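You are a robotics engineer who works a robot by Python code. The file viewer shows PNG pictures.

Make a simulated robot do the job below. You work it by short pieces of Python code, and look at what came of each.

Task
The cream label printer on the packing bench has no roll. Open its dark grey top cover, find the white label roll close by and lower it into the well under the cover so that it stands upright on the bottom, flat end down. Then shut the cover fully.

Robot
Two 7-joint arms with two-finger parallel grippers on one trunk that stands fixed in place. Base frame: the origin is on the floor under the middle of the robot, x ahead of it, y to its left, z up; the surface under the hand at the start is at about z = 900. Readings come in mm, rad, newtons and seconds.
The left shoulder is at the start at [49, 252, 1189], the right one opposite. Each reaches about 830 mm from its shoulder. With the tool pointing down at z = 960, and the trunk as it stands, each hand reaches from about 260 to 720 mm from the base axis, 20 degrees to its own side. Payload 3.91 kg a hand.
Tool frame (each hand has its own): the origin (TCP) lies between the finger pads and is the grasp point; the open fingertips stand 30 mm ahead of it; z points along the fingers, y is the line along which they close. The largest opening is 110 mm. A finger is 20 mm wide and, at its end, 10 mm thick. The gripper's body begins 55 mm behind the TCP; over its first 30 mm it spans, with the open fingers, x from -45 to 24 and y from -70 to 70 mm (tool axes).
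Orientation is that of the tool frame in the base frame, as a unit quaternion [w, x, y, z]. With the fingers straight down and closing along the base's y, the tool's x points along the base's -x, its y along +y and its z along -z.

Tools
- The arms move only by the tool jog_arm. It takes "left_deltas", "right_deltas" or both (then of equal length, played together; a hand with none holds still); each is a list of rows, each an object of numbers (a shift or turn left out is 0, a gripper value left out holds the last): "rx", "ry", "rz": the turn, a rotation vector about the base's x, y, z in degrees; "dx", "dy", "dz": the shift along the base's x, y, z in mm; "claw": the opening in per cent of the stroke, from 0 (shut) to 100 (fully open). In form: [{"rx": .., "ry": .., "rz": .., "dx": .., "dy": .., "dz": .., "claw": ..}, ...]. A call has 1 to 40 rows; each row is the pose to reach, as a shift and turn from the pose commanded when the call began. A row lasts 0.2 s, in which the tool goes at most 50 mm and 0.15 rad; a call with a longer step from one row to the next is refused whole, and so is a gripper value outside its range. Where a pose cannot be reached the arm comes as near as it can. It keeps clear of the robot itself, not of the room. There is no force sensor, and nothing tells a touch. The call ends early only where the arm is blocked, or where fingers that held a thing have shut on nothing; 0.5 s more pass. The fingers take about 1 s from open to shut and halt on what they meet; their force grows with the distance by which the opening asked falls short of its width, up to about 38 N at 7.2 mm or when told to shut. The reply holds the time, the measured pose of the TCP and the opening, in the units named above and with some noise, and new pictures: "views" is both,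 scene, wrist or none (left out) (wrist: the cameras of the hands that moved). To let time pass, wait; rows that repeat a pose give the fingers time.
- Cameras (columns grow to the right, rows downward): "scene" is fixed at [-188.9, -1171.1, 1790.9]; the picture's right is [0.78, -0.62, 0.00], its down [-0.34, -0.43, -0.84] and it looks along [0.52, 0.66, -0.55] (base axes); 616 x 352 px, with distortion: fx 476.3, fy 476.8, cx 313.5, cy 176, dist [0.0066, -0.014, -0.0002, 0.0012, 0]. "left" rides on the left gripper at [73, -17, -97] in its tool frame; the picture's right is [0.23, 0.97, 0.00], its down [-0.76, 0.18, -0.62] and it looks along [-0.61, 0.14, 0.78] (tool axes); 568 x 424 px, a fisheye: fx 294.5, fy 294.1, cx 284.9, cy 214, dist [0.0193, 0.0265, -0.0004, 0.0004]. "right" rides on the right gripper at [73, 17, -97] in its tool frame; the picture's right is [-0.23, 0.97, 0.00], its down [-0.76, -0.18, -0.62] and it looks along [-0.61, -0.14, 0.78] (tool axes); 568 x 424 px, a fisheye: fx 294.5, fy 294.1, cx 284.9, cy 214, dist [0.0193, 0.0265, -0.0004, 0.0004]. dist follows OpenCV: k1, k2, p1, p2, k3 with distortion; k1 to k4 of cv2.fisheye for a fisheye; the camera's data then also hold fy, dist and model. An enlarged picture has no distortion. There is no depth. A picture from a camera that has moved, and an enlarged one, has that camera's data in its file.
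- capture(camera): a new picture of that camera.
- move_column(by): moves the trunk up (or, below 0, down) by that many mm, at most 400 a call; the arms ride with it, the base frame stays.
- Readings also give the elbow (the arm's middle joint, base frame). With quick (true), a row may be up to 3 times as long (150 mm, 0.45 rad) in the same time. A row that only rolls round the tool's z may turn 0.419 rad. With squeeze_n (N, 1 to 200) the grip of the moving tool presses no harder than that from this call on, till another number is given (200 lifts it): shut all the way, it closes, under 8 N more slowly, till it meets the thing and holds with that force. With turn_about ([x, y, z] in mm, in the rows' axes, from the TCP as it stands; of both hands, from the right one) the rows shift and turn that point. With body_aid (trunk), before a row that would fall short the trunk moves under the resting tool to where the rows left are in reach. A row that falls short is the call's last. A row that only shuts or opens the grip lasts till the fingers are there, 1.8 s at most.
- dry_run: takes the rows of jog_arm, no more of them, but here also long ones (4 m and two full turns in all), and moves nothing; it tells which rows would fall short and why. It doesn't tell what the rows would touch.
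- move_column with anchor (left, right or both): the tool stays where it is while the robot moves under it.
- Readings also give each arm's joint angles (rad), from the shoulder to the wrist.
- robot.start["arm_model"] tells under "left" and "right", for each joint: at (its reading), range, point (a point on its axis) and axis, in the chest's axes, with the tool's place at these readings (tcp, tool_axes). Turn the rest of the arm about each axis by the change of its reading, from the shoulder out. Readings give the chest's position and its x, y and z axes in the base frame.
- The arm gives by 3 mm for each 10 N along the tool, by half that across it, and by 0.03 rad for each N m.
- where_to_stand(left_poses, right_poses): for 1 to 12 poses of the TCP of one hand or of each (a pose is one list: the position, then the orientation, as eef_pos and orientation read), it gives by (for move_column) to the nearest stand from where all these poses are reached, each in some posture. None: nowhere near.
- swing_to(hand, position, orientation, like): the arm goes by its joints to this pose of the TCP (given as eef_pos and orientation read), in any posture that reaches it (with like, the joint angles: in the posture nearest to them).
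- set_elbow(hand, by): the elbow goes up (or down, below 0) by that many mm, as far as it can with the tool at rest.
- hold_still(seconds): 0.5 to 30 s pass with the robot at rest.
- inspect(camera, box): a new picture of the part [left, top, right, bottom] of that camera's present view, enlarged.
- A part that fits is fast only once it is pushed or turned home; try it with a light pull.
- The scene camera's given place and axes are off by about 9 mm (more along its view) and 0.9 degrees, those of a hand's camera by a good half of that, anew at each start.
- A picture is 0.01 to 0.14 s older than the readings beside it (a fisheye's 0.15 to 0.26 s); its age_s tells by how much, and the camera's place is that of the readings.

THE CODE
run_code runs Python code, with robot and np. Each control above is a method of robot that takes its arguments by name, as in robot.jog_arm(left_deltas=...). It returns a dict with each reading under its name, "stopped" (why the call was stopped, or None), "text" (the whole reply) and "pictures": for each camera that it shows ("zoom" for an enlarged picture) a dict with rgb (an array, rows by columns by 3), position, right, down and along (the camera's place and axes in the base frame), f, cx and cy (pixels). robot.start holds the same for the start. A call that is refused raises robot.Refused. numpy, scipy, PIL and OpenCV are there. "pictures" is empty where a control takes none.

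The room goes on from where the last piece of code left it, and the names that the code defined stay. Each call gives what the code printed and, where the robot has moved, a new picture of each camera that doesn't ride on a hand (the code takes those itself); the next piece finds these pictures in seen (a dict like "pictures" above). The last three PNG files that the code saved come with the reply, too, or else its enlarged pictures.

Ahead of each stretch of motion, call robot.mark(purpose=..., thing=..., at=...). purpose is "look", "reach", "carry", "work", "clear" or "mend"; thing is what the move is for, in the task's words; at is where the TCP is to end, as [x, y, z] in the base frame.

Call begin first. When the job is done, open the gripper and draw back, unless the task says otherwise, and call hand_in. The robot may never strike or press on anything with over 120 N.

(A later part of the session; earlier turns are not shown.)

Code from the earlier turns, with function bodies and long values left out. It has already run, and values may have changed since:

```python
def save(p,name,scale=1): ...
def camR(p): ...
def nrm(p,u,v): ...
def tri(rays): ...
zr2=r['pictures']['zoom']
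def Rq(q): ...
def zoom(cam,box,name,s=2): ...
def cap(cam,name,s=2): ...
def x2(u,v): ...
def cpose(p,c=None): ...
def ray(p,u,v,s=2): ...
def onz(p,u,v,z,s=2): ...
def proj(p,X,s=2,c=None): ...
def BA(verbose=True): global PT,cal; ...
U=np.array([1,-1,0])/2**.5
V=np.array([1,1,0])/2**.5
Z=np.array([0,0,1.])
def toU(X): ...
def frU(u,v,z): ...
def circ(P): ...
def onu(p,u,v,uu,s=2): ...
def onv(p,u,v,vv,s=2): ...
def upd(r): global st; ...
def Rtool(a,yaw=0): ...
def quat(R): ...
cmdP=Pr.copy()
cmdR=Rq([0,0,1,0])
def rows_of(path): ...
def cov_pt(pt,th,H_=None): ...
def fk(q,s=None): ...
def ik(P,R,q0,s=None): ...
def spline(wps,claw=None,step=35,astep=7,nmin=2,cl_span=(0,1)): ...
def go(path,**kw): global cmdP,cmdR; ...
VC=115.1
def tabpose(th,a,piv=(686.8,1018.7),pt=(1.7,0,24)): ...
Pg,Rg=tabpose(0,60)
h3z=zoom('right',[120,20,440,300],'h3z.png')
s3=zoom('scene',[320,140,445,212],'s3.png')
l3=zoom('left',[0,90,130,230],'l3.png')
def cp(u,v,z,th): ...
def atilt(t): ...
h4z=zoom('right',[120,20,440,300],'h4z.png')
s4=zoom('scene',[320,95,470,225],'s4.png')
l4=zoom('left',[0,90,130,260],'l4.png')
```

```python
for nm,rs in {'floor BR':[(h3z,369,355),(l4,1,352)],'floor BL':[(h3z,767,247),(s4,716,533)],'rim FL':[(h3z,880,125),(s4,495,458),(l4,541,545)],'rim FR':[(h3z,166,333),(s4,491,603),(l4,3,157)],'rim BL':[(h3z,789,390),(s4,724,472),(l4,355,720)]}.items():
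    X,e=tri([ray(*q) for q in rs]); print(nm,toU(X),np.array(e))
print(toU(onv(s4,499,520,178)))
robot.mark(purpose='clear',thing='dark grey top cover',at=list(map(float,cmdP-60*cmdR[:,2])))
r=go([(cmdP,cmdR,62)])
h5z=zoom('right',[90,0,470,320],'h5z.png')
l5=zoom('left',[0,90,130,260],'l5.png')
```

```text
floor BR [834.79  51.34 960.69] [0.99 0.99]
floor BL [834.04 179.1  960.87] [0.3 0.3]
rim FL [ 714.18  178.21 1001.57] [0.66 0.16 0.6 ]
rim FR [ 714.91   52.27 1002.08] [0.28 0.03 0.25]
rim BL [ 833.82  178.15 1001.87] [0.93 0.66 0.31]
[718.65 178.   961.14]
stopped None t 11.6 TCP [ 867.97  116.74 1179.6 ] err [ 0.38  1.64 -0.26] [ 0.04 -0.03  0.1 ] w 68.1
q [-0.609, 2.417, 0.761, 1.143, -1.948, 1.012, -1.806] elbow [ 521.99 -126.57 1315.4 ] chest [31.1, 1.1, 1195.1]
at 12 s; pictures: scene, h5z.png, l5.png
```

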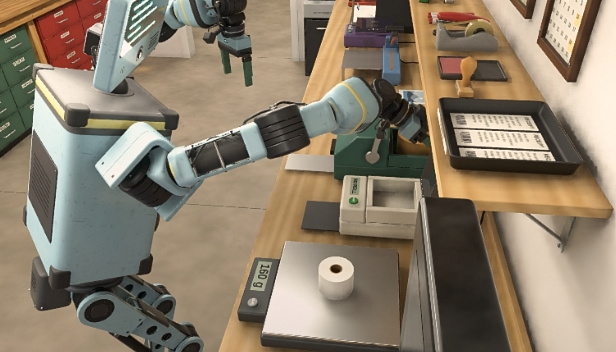

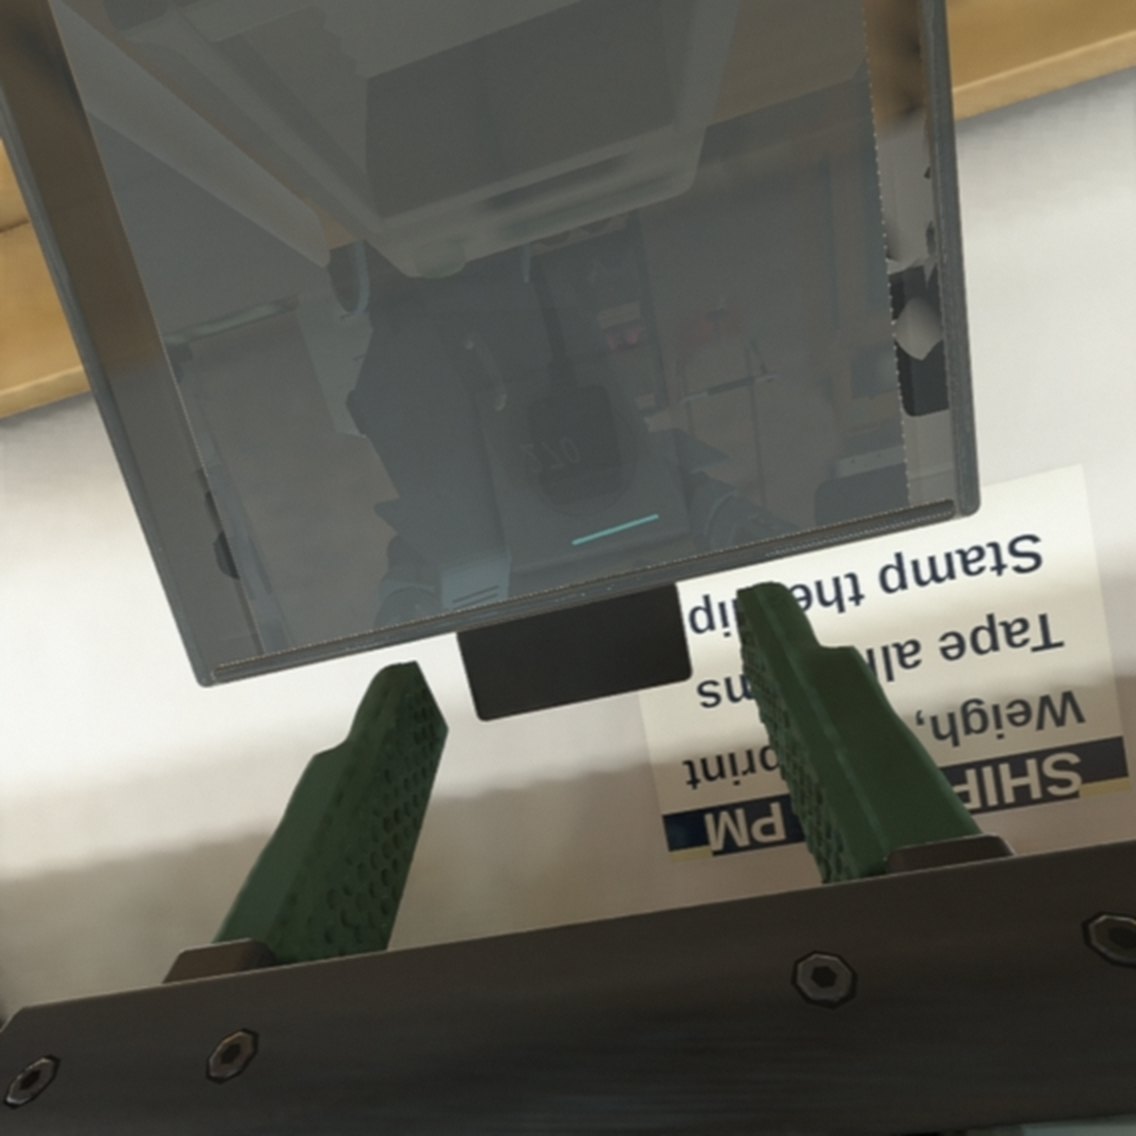

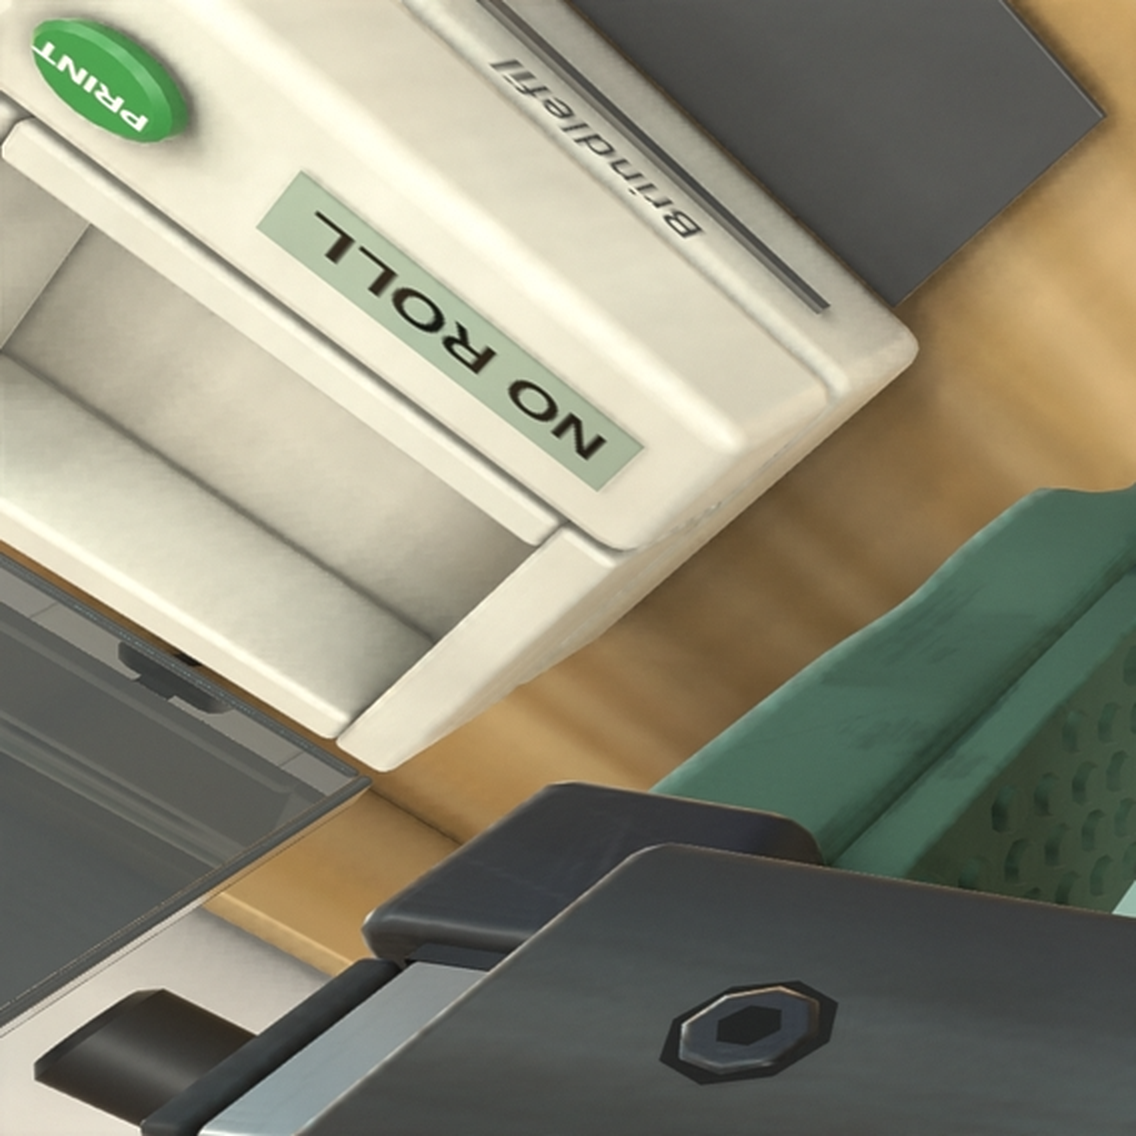

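```python
h5b=zoom('right',[90,0,470,320],'h5b.png')
for th in (100,102,104,106,108,110): print(th,proj(h5b,cp(680,90,1016,th)),proj(h5b,cp(680,140,1016,th)),proj(h5b,cp(700.7,35.4,1005,th)),proj(h5b,cp(700.7,194.5,1005,th)))
Rroll=Rtool(25); GP=np.array([0,0,13.5])
Proll=frU(639.3,-194.6,1009.5-15)-Rroll@GP
Ppre=Proll-65*Rroll[:,2]
path=spline([(frU(800,108,1185),Rtool(52)),(frU(680,-60,1150),Rtool(37)),(Ppre-18*Rroll[:,2]+12*V+10*U,Rtool(26)),(Ppre,Rroll)],claw=(62,100),cl_span=(0.15,0.7))
print(len(path),robot.dry_run(right_deltas=rows_of(path))['text'])
robot.mark(purpose='reach',thing='white label roll',at=list(map(float,Proll)))
r=go(path)
h6z=zoom('right',[110,0,460,280],'h6z.png')
s6=zoom('scene',[280,215,400,305],'s6.png')
```

```text
100 [481.76 727.33] [701.84 683.71] [203.28 693.17] [990.76 519.48]
102 [487.64 720.14] [699.28 677.9 ] [219.09 689.15] [976.08 522.09]
104 [492.86 712.68] [696.76 671.67] [233.53 684.65] [962.54 523.53]
106 [497.51 704.97] [694.29 665.08] [246.72 679.71] [950.   523.92]
108 [501.62 697.03] [691.86 658.16] [258.8  674.37] [938.37 523.39]
110 [505.26 688.89] [689.46 650.93] [269.85 668.68] [927.53 522.03]
17 every row is in reach
stopped None t 15.3 TCP [ 605.92 -194.81 1065.9 ] err [-0.2  -0.21  0.25] [-0.05 -0.1  -0.03] w 110.2
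q [-0.386, 1.093, 1.206, 2.286, -1.99, 1.847, -2.211] elbow [ 376.25 -417.55 1088.4 ] chest [31.1, 1.2, 1195.3]
at 15 s; pictures: scene, h5b.png, h6z.png, s6.png
```

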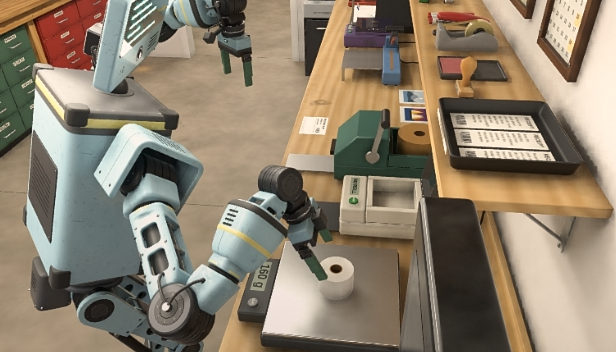

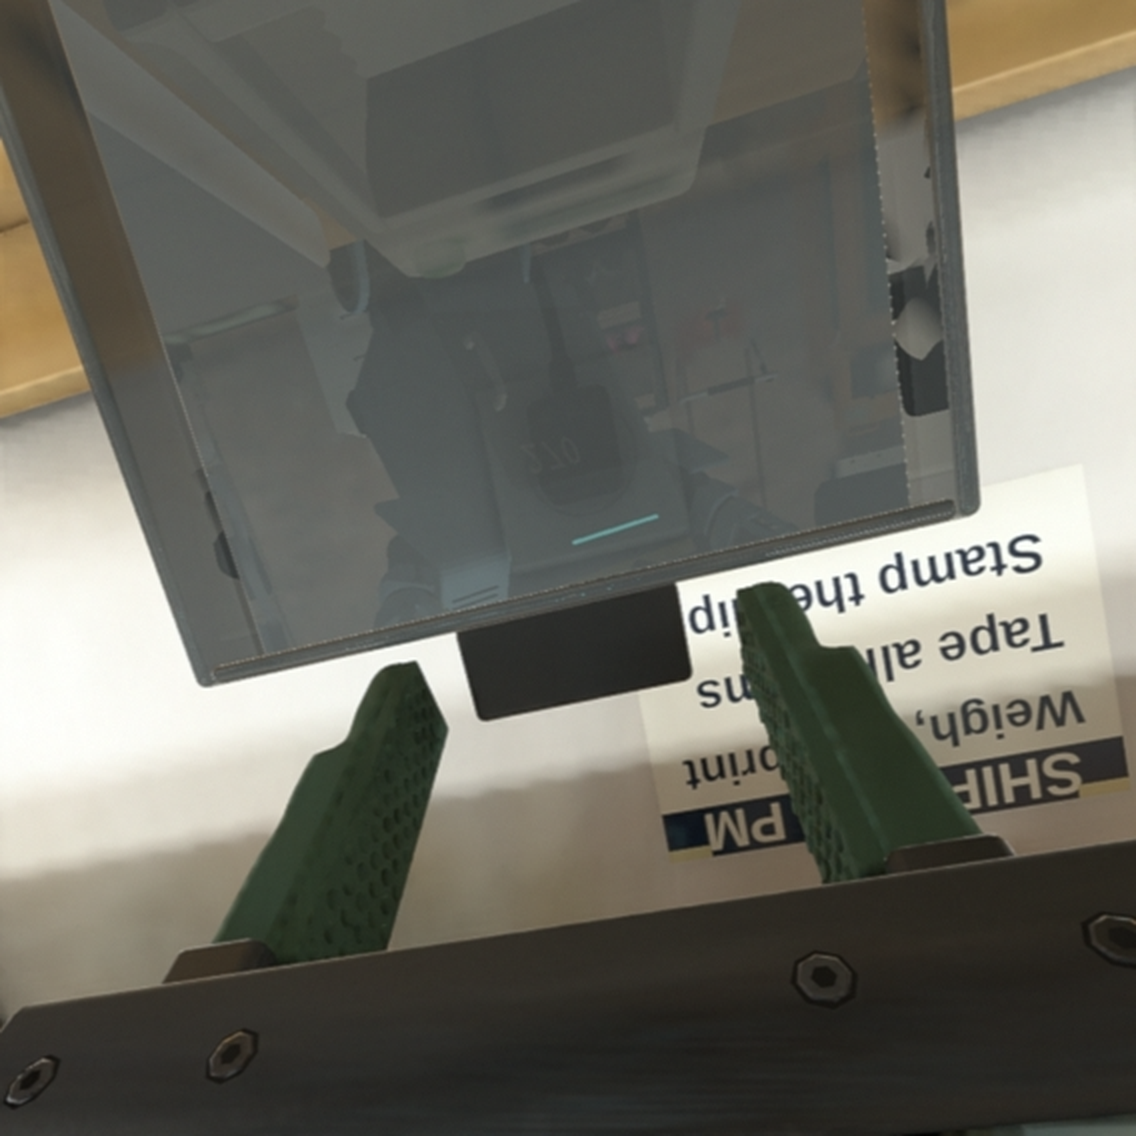

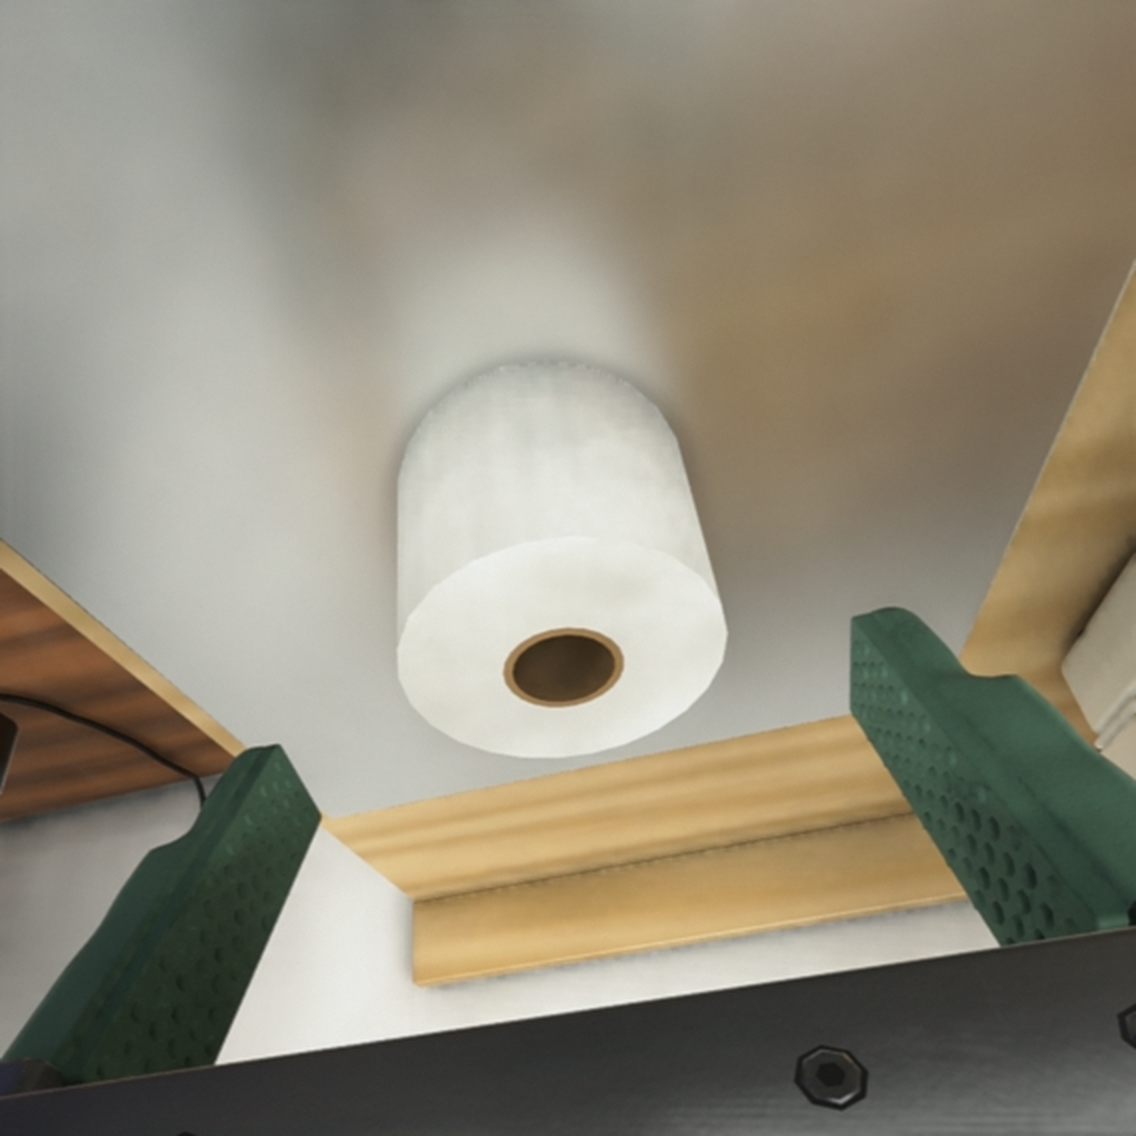

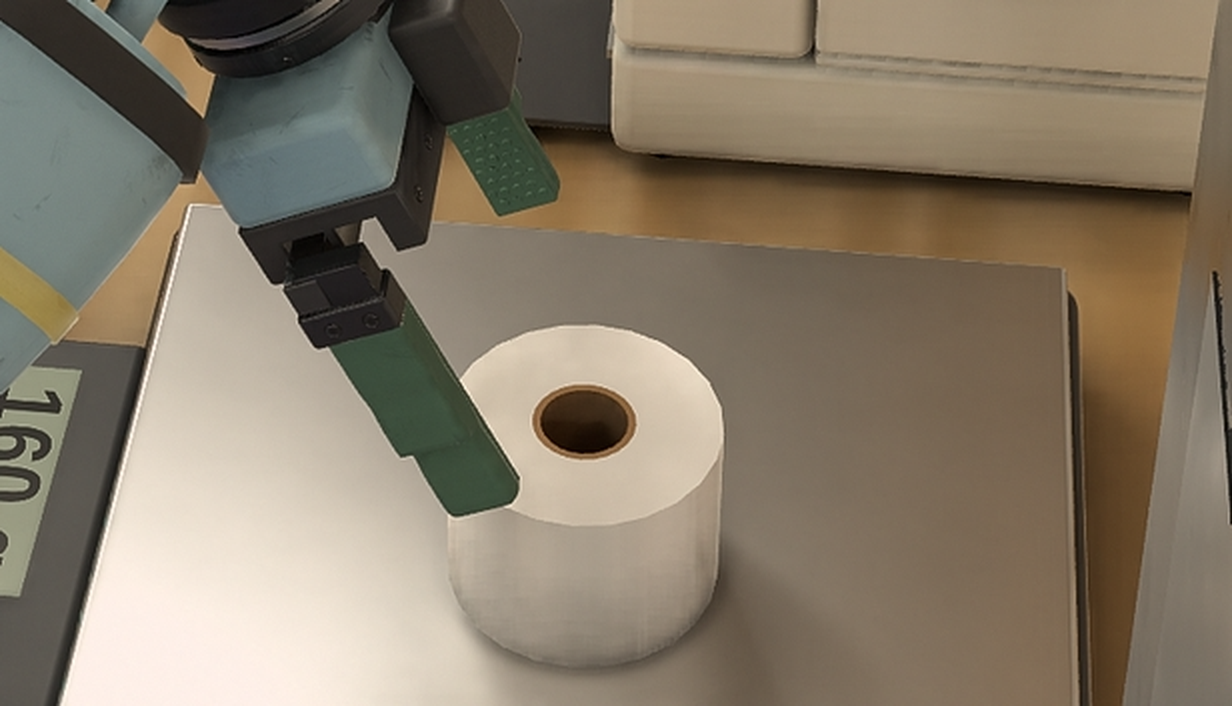

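```python
X,e=tri([ray(h6z,564,668),ray(s6,584,421),ray(zr2,566,674)]); print(toU(X),e)
print(toU(onz(h6z,564,668,1009.5)))
assert np.linalg.norm(X-PT['roll'])<5
rollC=X.copy()
Proll=rollC-15*Z-Rroll@GP
robot.mark(purpose='reach',thing='white label roll',at=list(map(float,Proll)))
r=go(spline([(Proll,Rroll)],step=22))
r=go([(Proll,Rroll,0)],squeeze_n=20)
h7z=zoom('right',[110,0,460,280],'h7z.png')
s7=zoom('scene',[235,225,385,320],'s7.png')
```

```text
[ 639.07 -194.81 1008.18] [np.float64(1.9513782278432354), np.float64(1.2013560980107398), np.float64(0.9197524433674016)]
[ 634.7  -195.24 1009.5 ]
stopped None t 16.6 TCP [ 632.65 -195.09 1005.  ] err [-0.71 -0.28 -0.42] [-0.05 -0.1  -0.03] w 110.2
q [-0.426, 1.068, 1.037, 2.203, -2.117, 1.649, -2.236] elbow [ 363.45 -419.88 1081.2 ] chest [31.1, 1.2, 1195.3]
stopped None t 18.1 TCP [ 632.79 -194.95 1005.6 ] err [-0.57 -0.14  0.18] [ 0.2  -0.09  0.  ] w 79.5
q [-0.424, 1.068, 1.038, 2.203, -2.115, 1.651, -2.238] elbow [ 363.45 -419.88 1081.2 ] chest [31.1, 1.2, 1195.3]
at 18 s; pictures: scene, h7z.png, s7.png
```

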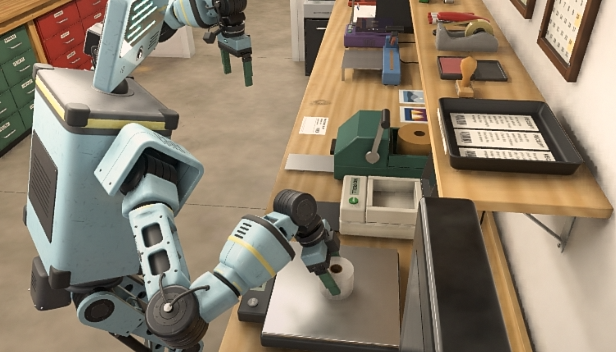

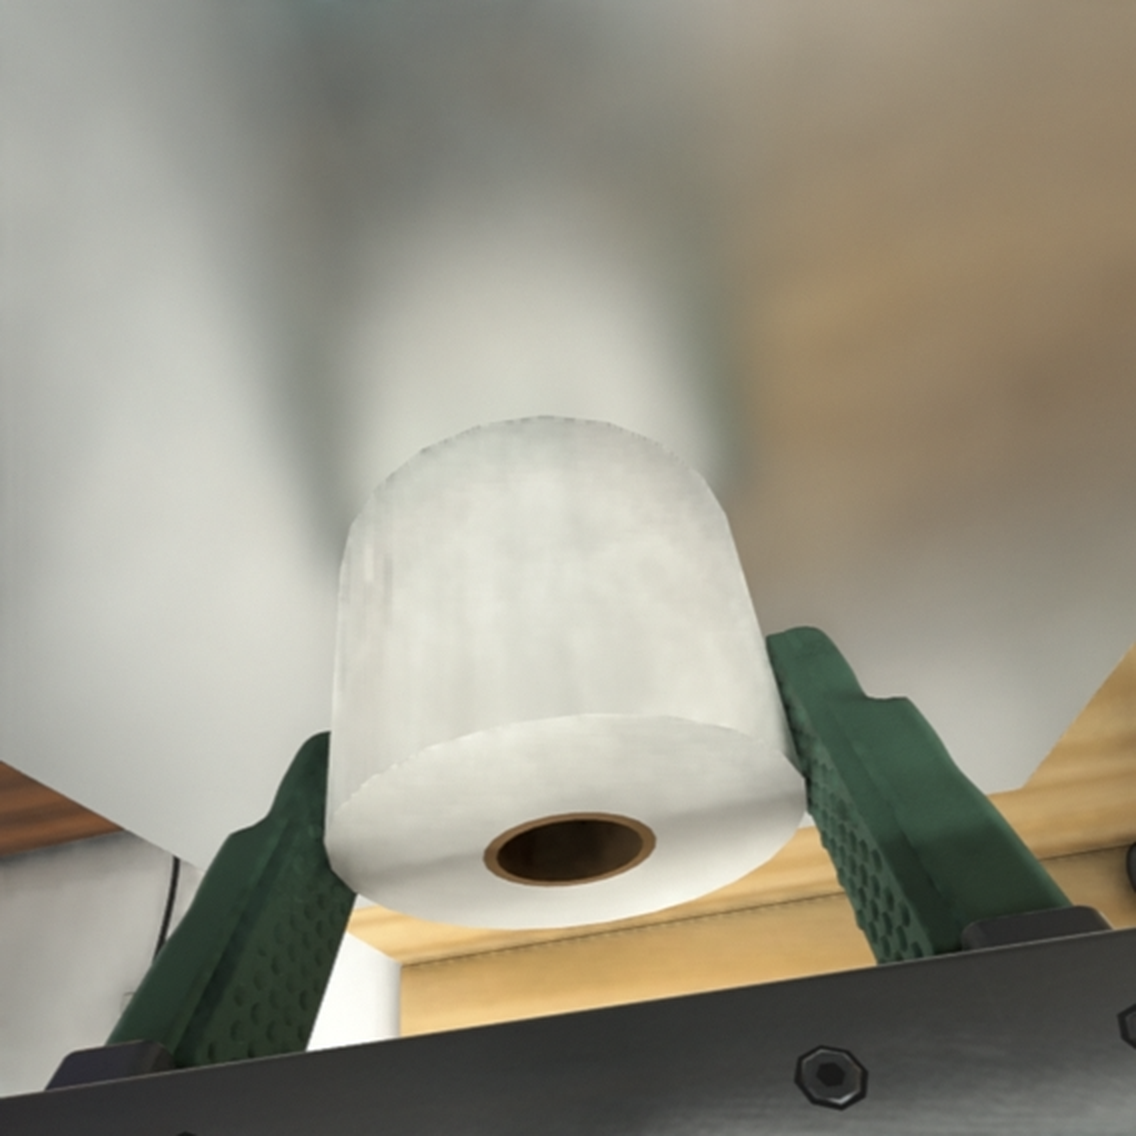

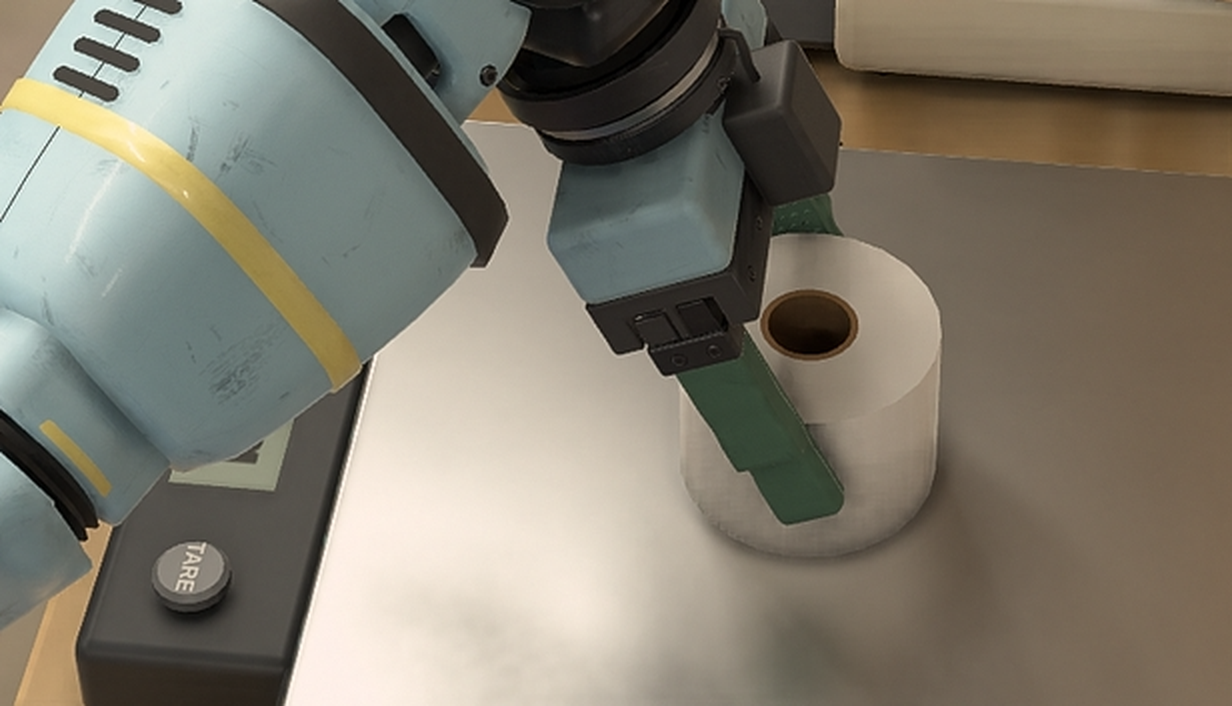

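```python
off=Proll-rollC
def rp(u,v,zb): return (frU(u,v,zb+59.3)+off,Rroll)
Pplace=rp(774.7,115.2,961)[0]
path=spline([rp(641,-191,985),rp(690,-110,1035),rp(755,30,1042),rp(773,105,1033),rp(774.7,115.2,1015)])
print(len(path),robot.dry_run(right_deltas=rows_of(path))['text'])
for p in path: print(toU(p[0]-off)-[0,0,59.3],end=' ')
robot.mark(purpose='carry',thing='white label roll',at=list(map(float,Pplace)))
r=go(path)
h8z=zoom('right',[110,0,460,280],'h8z.png')
s8=zoom('scene',[325,140,455,225],'s8.png')
l8=zoom('left',[0,90,130,230],'l8.png')
print(proj(s8,cmdP-off),proj(h8z,cmdP-off),proj(h7z,rollC))
```

```text
15 every row is in reach
[ 639.41 -194.13  964.11] [ 640.69 -191.59  982.34] [ 645.27 -183.85  998.29] [ 657.41 -164.36 1014.77] [ 674.75 -136.16 1028.53] [ 691.67 -106.97 1035.32] [ 707.09  -78.04 1037.91] [ 722.53  -47.06 1039.92] [ 736.95  -15.53 1041.27] [ 749.48   15.04 1041.92] [ 759.51   44.31 1041.71] [ 766.8    73.86 1039.45] [ 771.39   96.43 1035.62] [ 773.74  109.05 1028.98] [ 774.7  115.2 1015. ] stopped None t 21.7 TCP [ 769.19  116.25 1071.5 ] err [ 0.2   1.05 -0.04] [ 0.2  -0.09  0.  ] w 79.5
q [-0.752, 2.299, 0.979, 1.309, -1.634, 1.253, -1.908] elbow [ 533.16 -150.61 1278.2 ] chest [29.8, 0.0, 1194.7]
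[669.51 263.47] [571.2  852.34] [566.88 846.25]
at 22 s; pictures: scene, h8z.png, s8.png, l8.png
```

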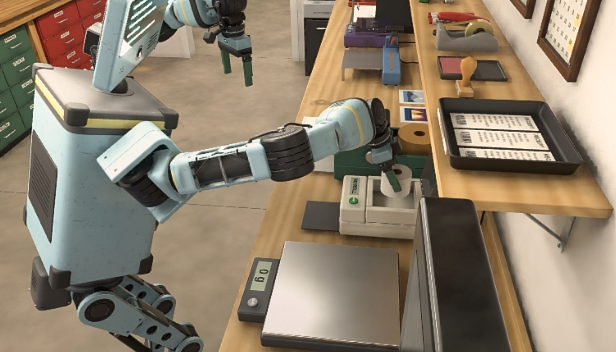

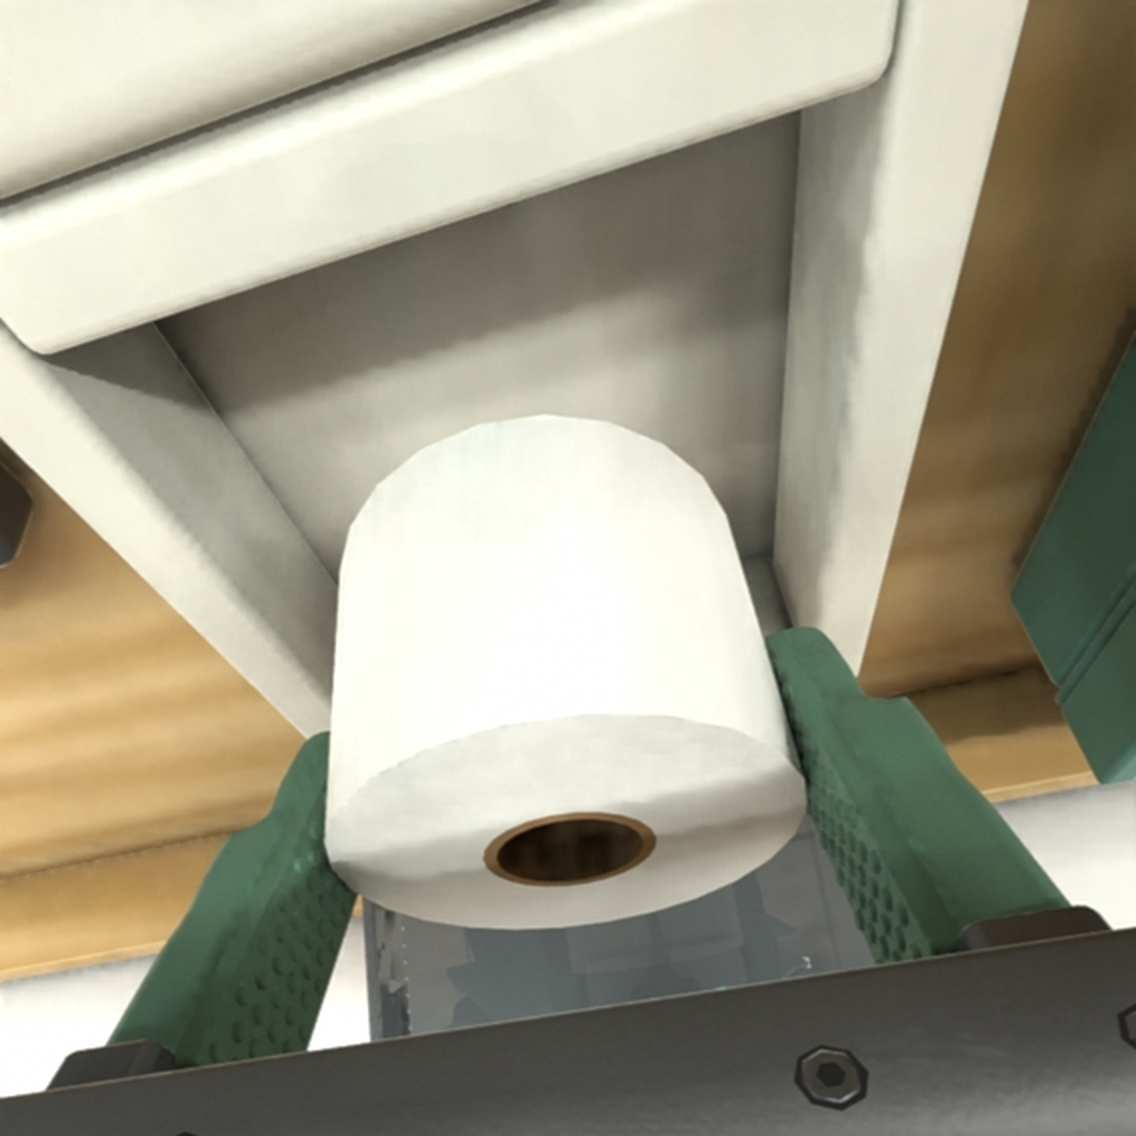

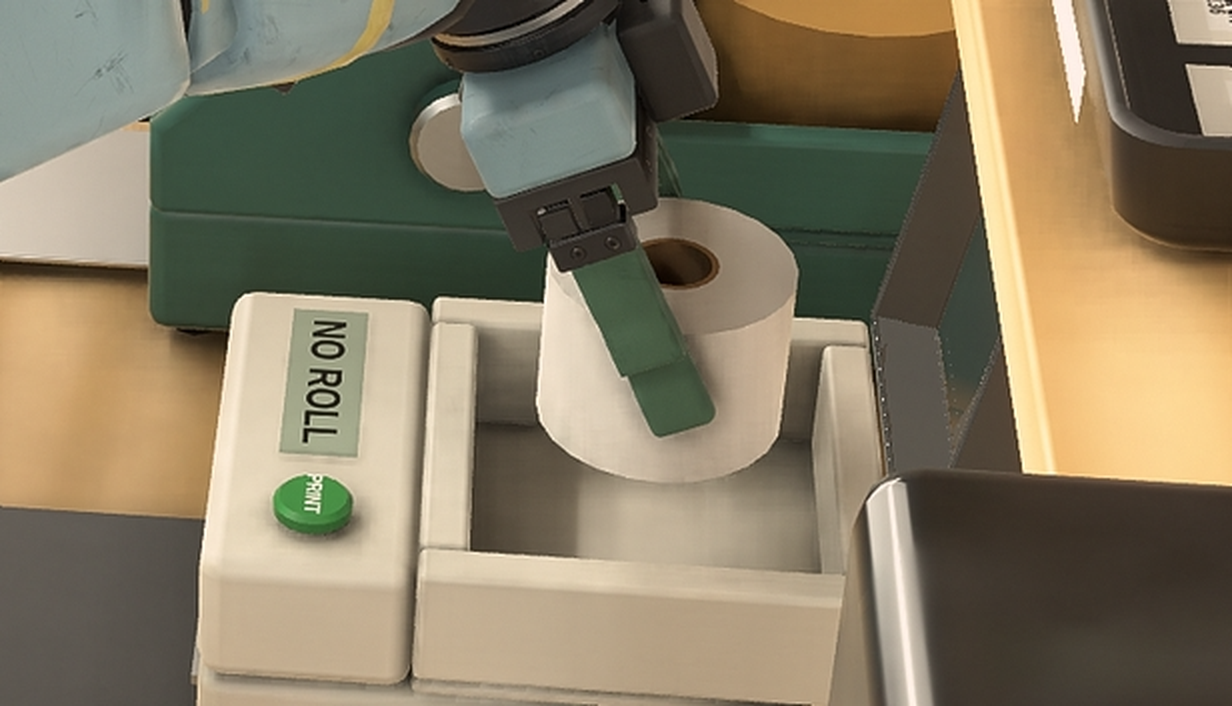

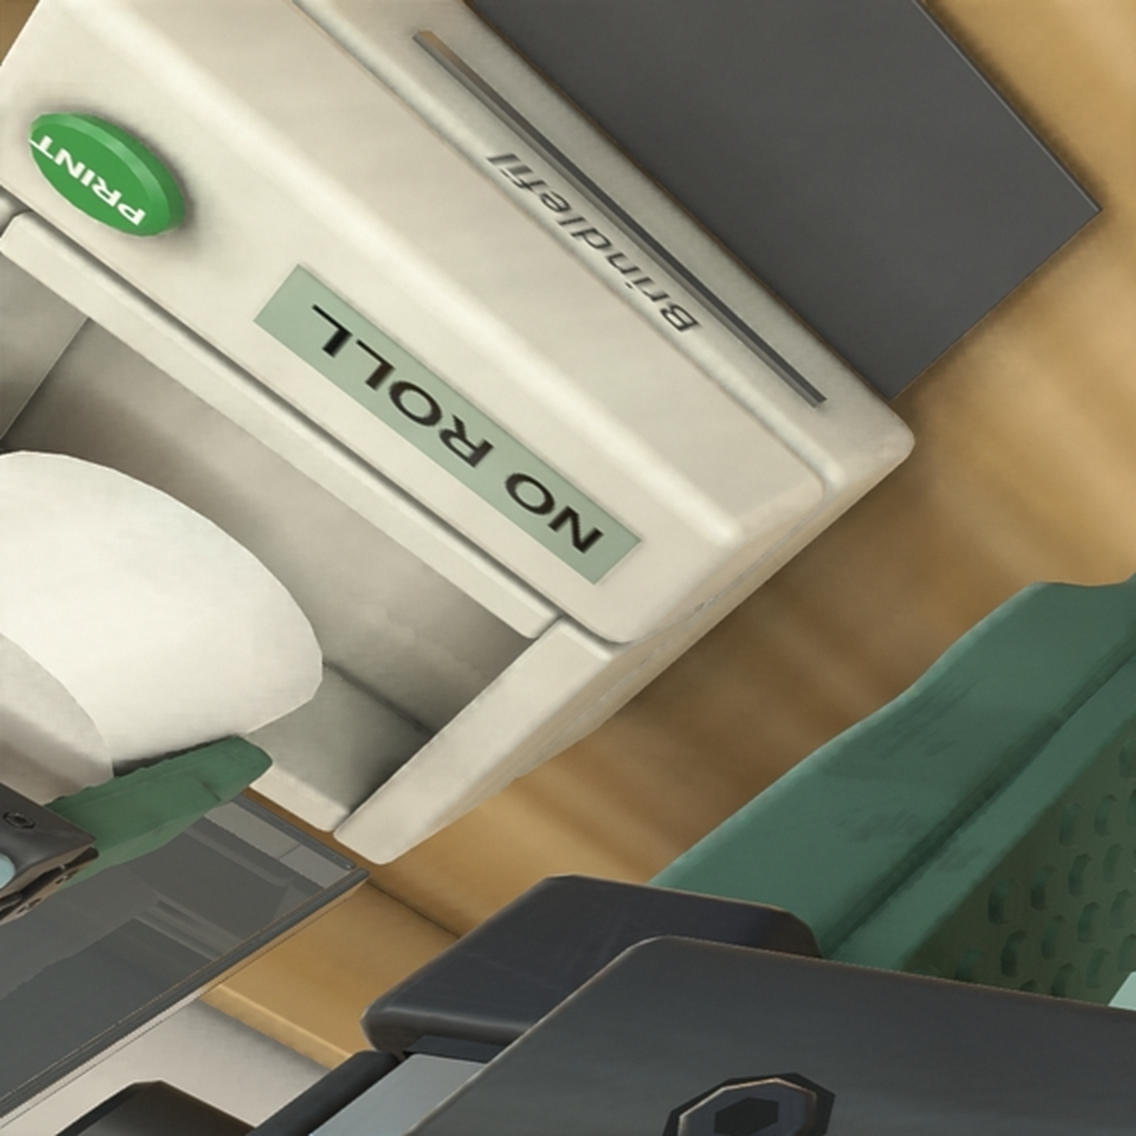

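```python
X,e=tri([ray(h8z,772,555),ray(s8,811,442),ray(h3z,767,247)]); print('floor',toU(X),e)
print('roll bottom',toU(onu(h8z,535,415,774.7-40)),'top',toU(onu(h8z,563,717,774.7-40)))
Pplace=rp(774.7,115.2,960)[0]
robot.mark(purpose='carry',thing='white label roll',at=list(map(float,Pplace)))
r=go([rp(774.7,115.2,z) for z in (1007,993,978,968,962.5,960)])
h9z=zoom('right',[110,0,460,280],'h9z.png')
s9=zoom('scene',[325,140,455,225],'s9.png')
print(proj(s9,cmdP-off))
```

```text
floor [834.35 178.91 960.64] [np.float64(0.3559572538218084), np.float64(0.19721254790734416), np.float64(0.5370102756460194)]
roll bottom [ 734.7   124.   1017.57] top [ 734.7   122.52 1074.89]
stopped None t 23.1 TCP [ 768.34  115.12 1015.6 ] err [-0.65 -0.08 -0.94] [ 0.09 -0.04 -0.02] w 79.5
q [-0.827, 2.302, 0.93, 1.326, -1.669, 1.148, -1.845] elbow [ 542.7  -144.32 1257.4 ] chest [30.0, 0.0, 1194.7]
[655.37 401.88]
at 23 s; pictures: scene, h9z.png, s9.png
```

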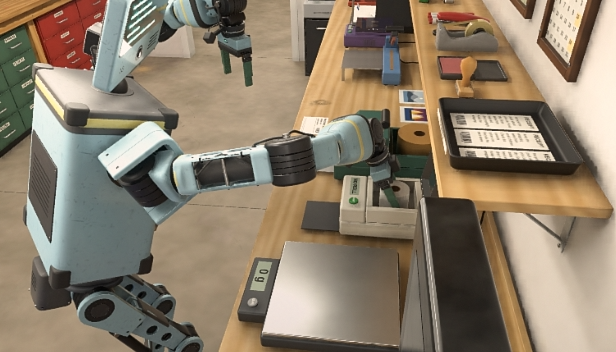

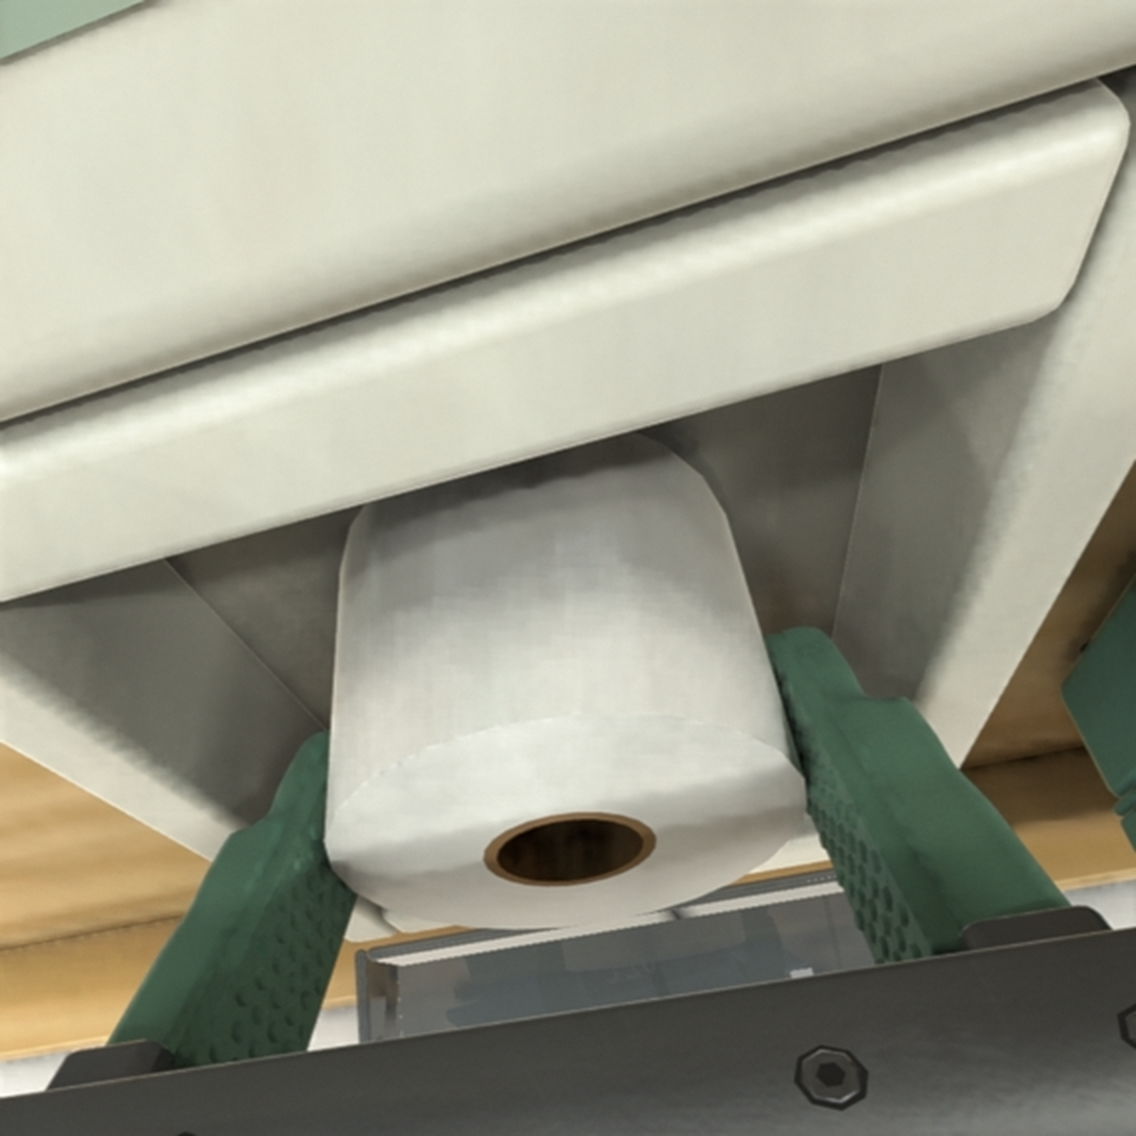

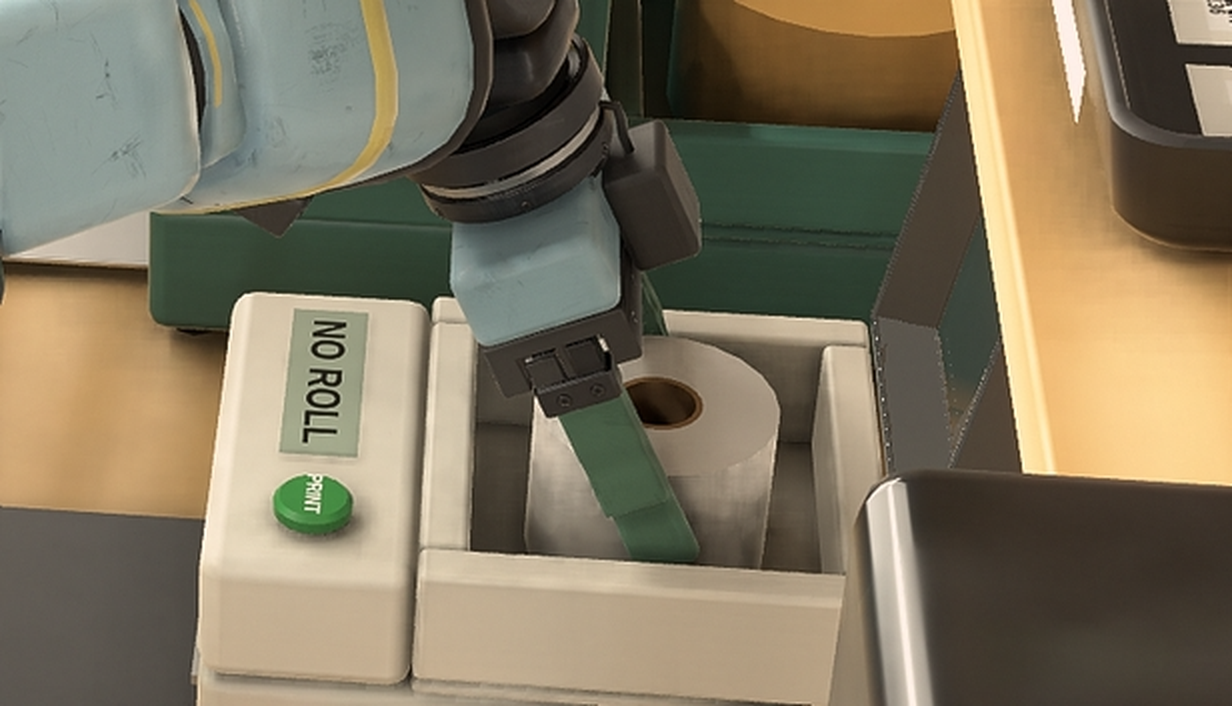

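```python
Pp=rp(774.7,115.2,957.8)[0]
robot.mark(purpose='carry',thing='white label roll',at=list(map(float,Pp)))
r=go([(Pp,Rroll),(Pp,Rroll,84)])
h10z=zoom('right',[110,0,460,280],'h10z.png')
Pt,Rt=tabpose(101,55)
Ppre=Pt-32*Rt[:,2]
path=spline([(Pp+50*Z-6*U,Rtool(26)),(frU(785,115.1,1150),Rtool(42)),(frU(820,115.1,1192),Rtool(52)),(Ppre,Rt)],claw=(84,62),cl_span=(0.45,0.9))
for p in path: print(toU(p[0]),round(p[2]),end=' ')
robot.mark(purpose='reach',thing='dark grey top cover',at=list(map(float,Pt)))
r=go(path)
h11z=zoom('right',[90,0,470,320],'h11z.png')
s11=zoom('scene',[325,140,455,225],'s11.png')
for th in (100,102,104,106,108,110): print(th,proj(h11z,cp(680,90,1016,th)),proj(h11z,cp(680,140,1016,th)),proj(h11z,cp(700.7,35.4,1005,th)),proj(h11z,cp(700.7,194.5,1005,th)))
```

```text
stopped None t 23.8 TCP [ 769.33  114.98 1013.3 ] err [ 0.34 -0.22 -1.04] [ 0.2  -0.09  0.  ] w 92.4
q [-0.831, 2.302, 0.929, 1.325, -1.669, 1.143, -1.845] elbow [ 539.45 -143.33 1259.6 ] chest [29.9, 0.1, 1194.7]
[ 765.93  115.2  1028.86] 84 [ 763.39  115.2  1050.96] 84 [ 763.8   115.2  1078.44] 84 [ 770.19  115.16 1109.68] 84 [ 780.94  115.11 1140.38] 79 [ 794.98  115.09 1168.66] 73 [ 814.64  115.1  1189.7 ] 68 [ 834.11  115.1  1194.93] 63 [ 849.69  115.1  1196.1 ] 62 stopped None t 26.1 TCP [ 846.69  116.67 1196.7 ] err [-3.    1.57  0.6 ] [ 0.19 -0.2   0.22] w 68.2
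q [-0.616, 2.358, 0.901, 1.223, -2.032, 1.124, -1.815] elbow [ 525.17 -142.34 1311.2 ] chest [31.5, -0.6, 1196.4]
100 [482.49 657.15] [678.48 613.97] [234.2  624.45] [925.46 457.27]
102 [487.7  653.08] [676.95 611.26] [247.31 623.06] [914.97 461.89]
104 [492.35 648.53] [675.39 607.93] [259.36 621.05] [905.16 465.3 ]
106 [496.51 643.54] [673.79 604.06] [270.43 618.49] [895.96 467.64]
108 [500.22 638.17] [672.15 599.69] [280.62 615.4 ] [887.31 469.  ]
110 [503.51 632.43] [670.49 594.87] [289.99 611.85] [879.17 469.49]
at 26 s; pictures: scene, h10z.png, h11z.png, s11.png
```

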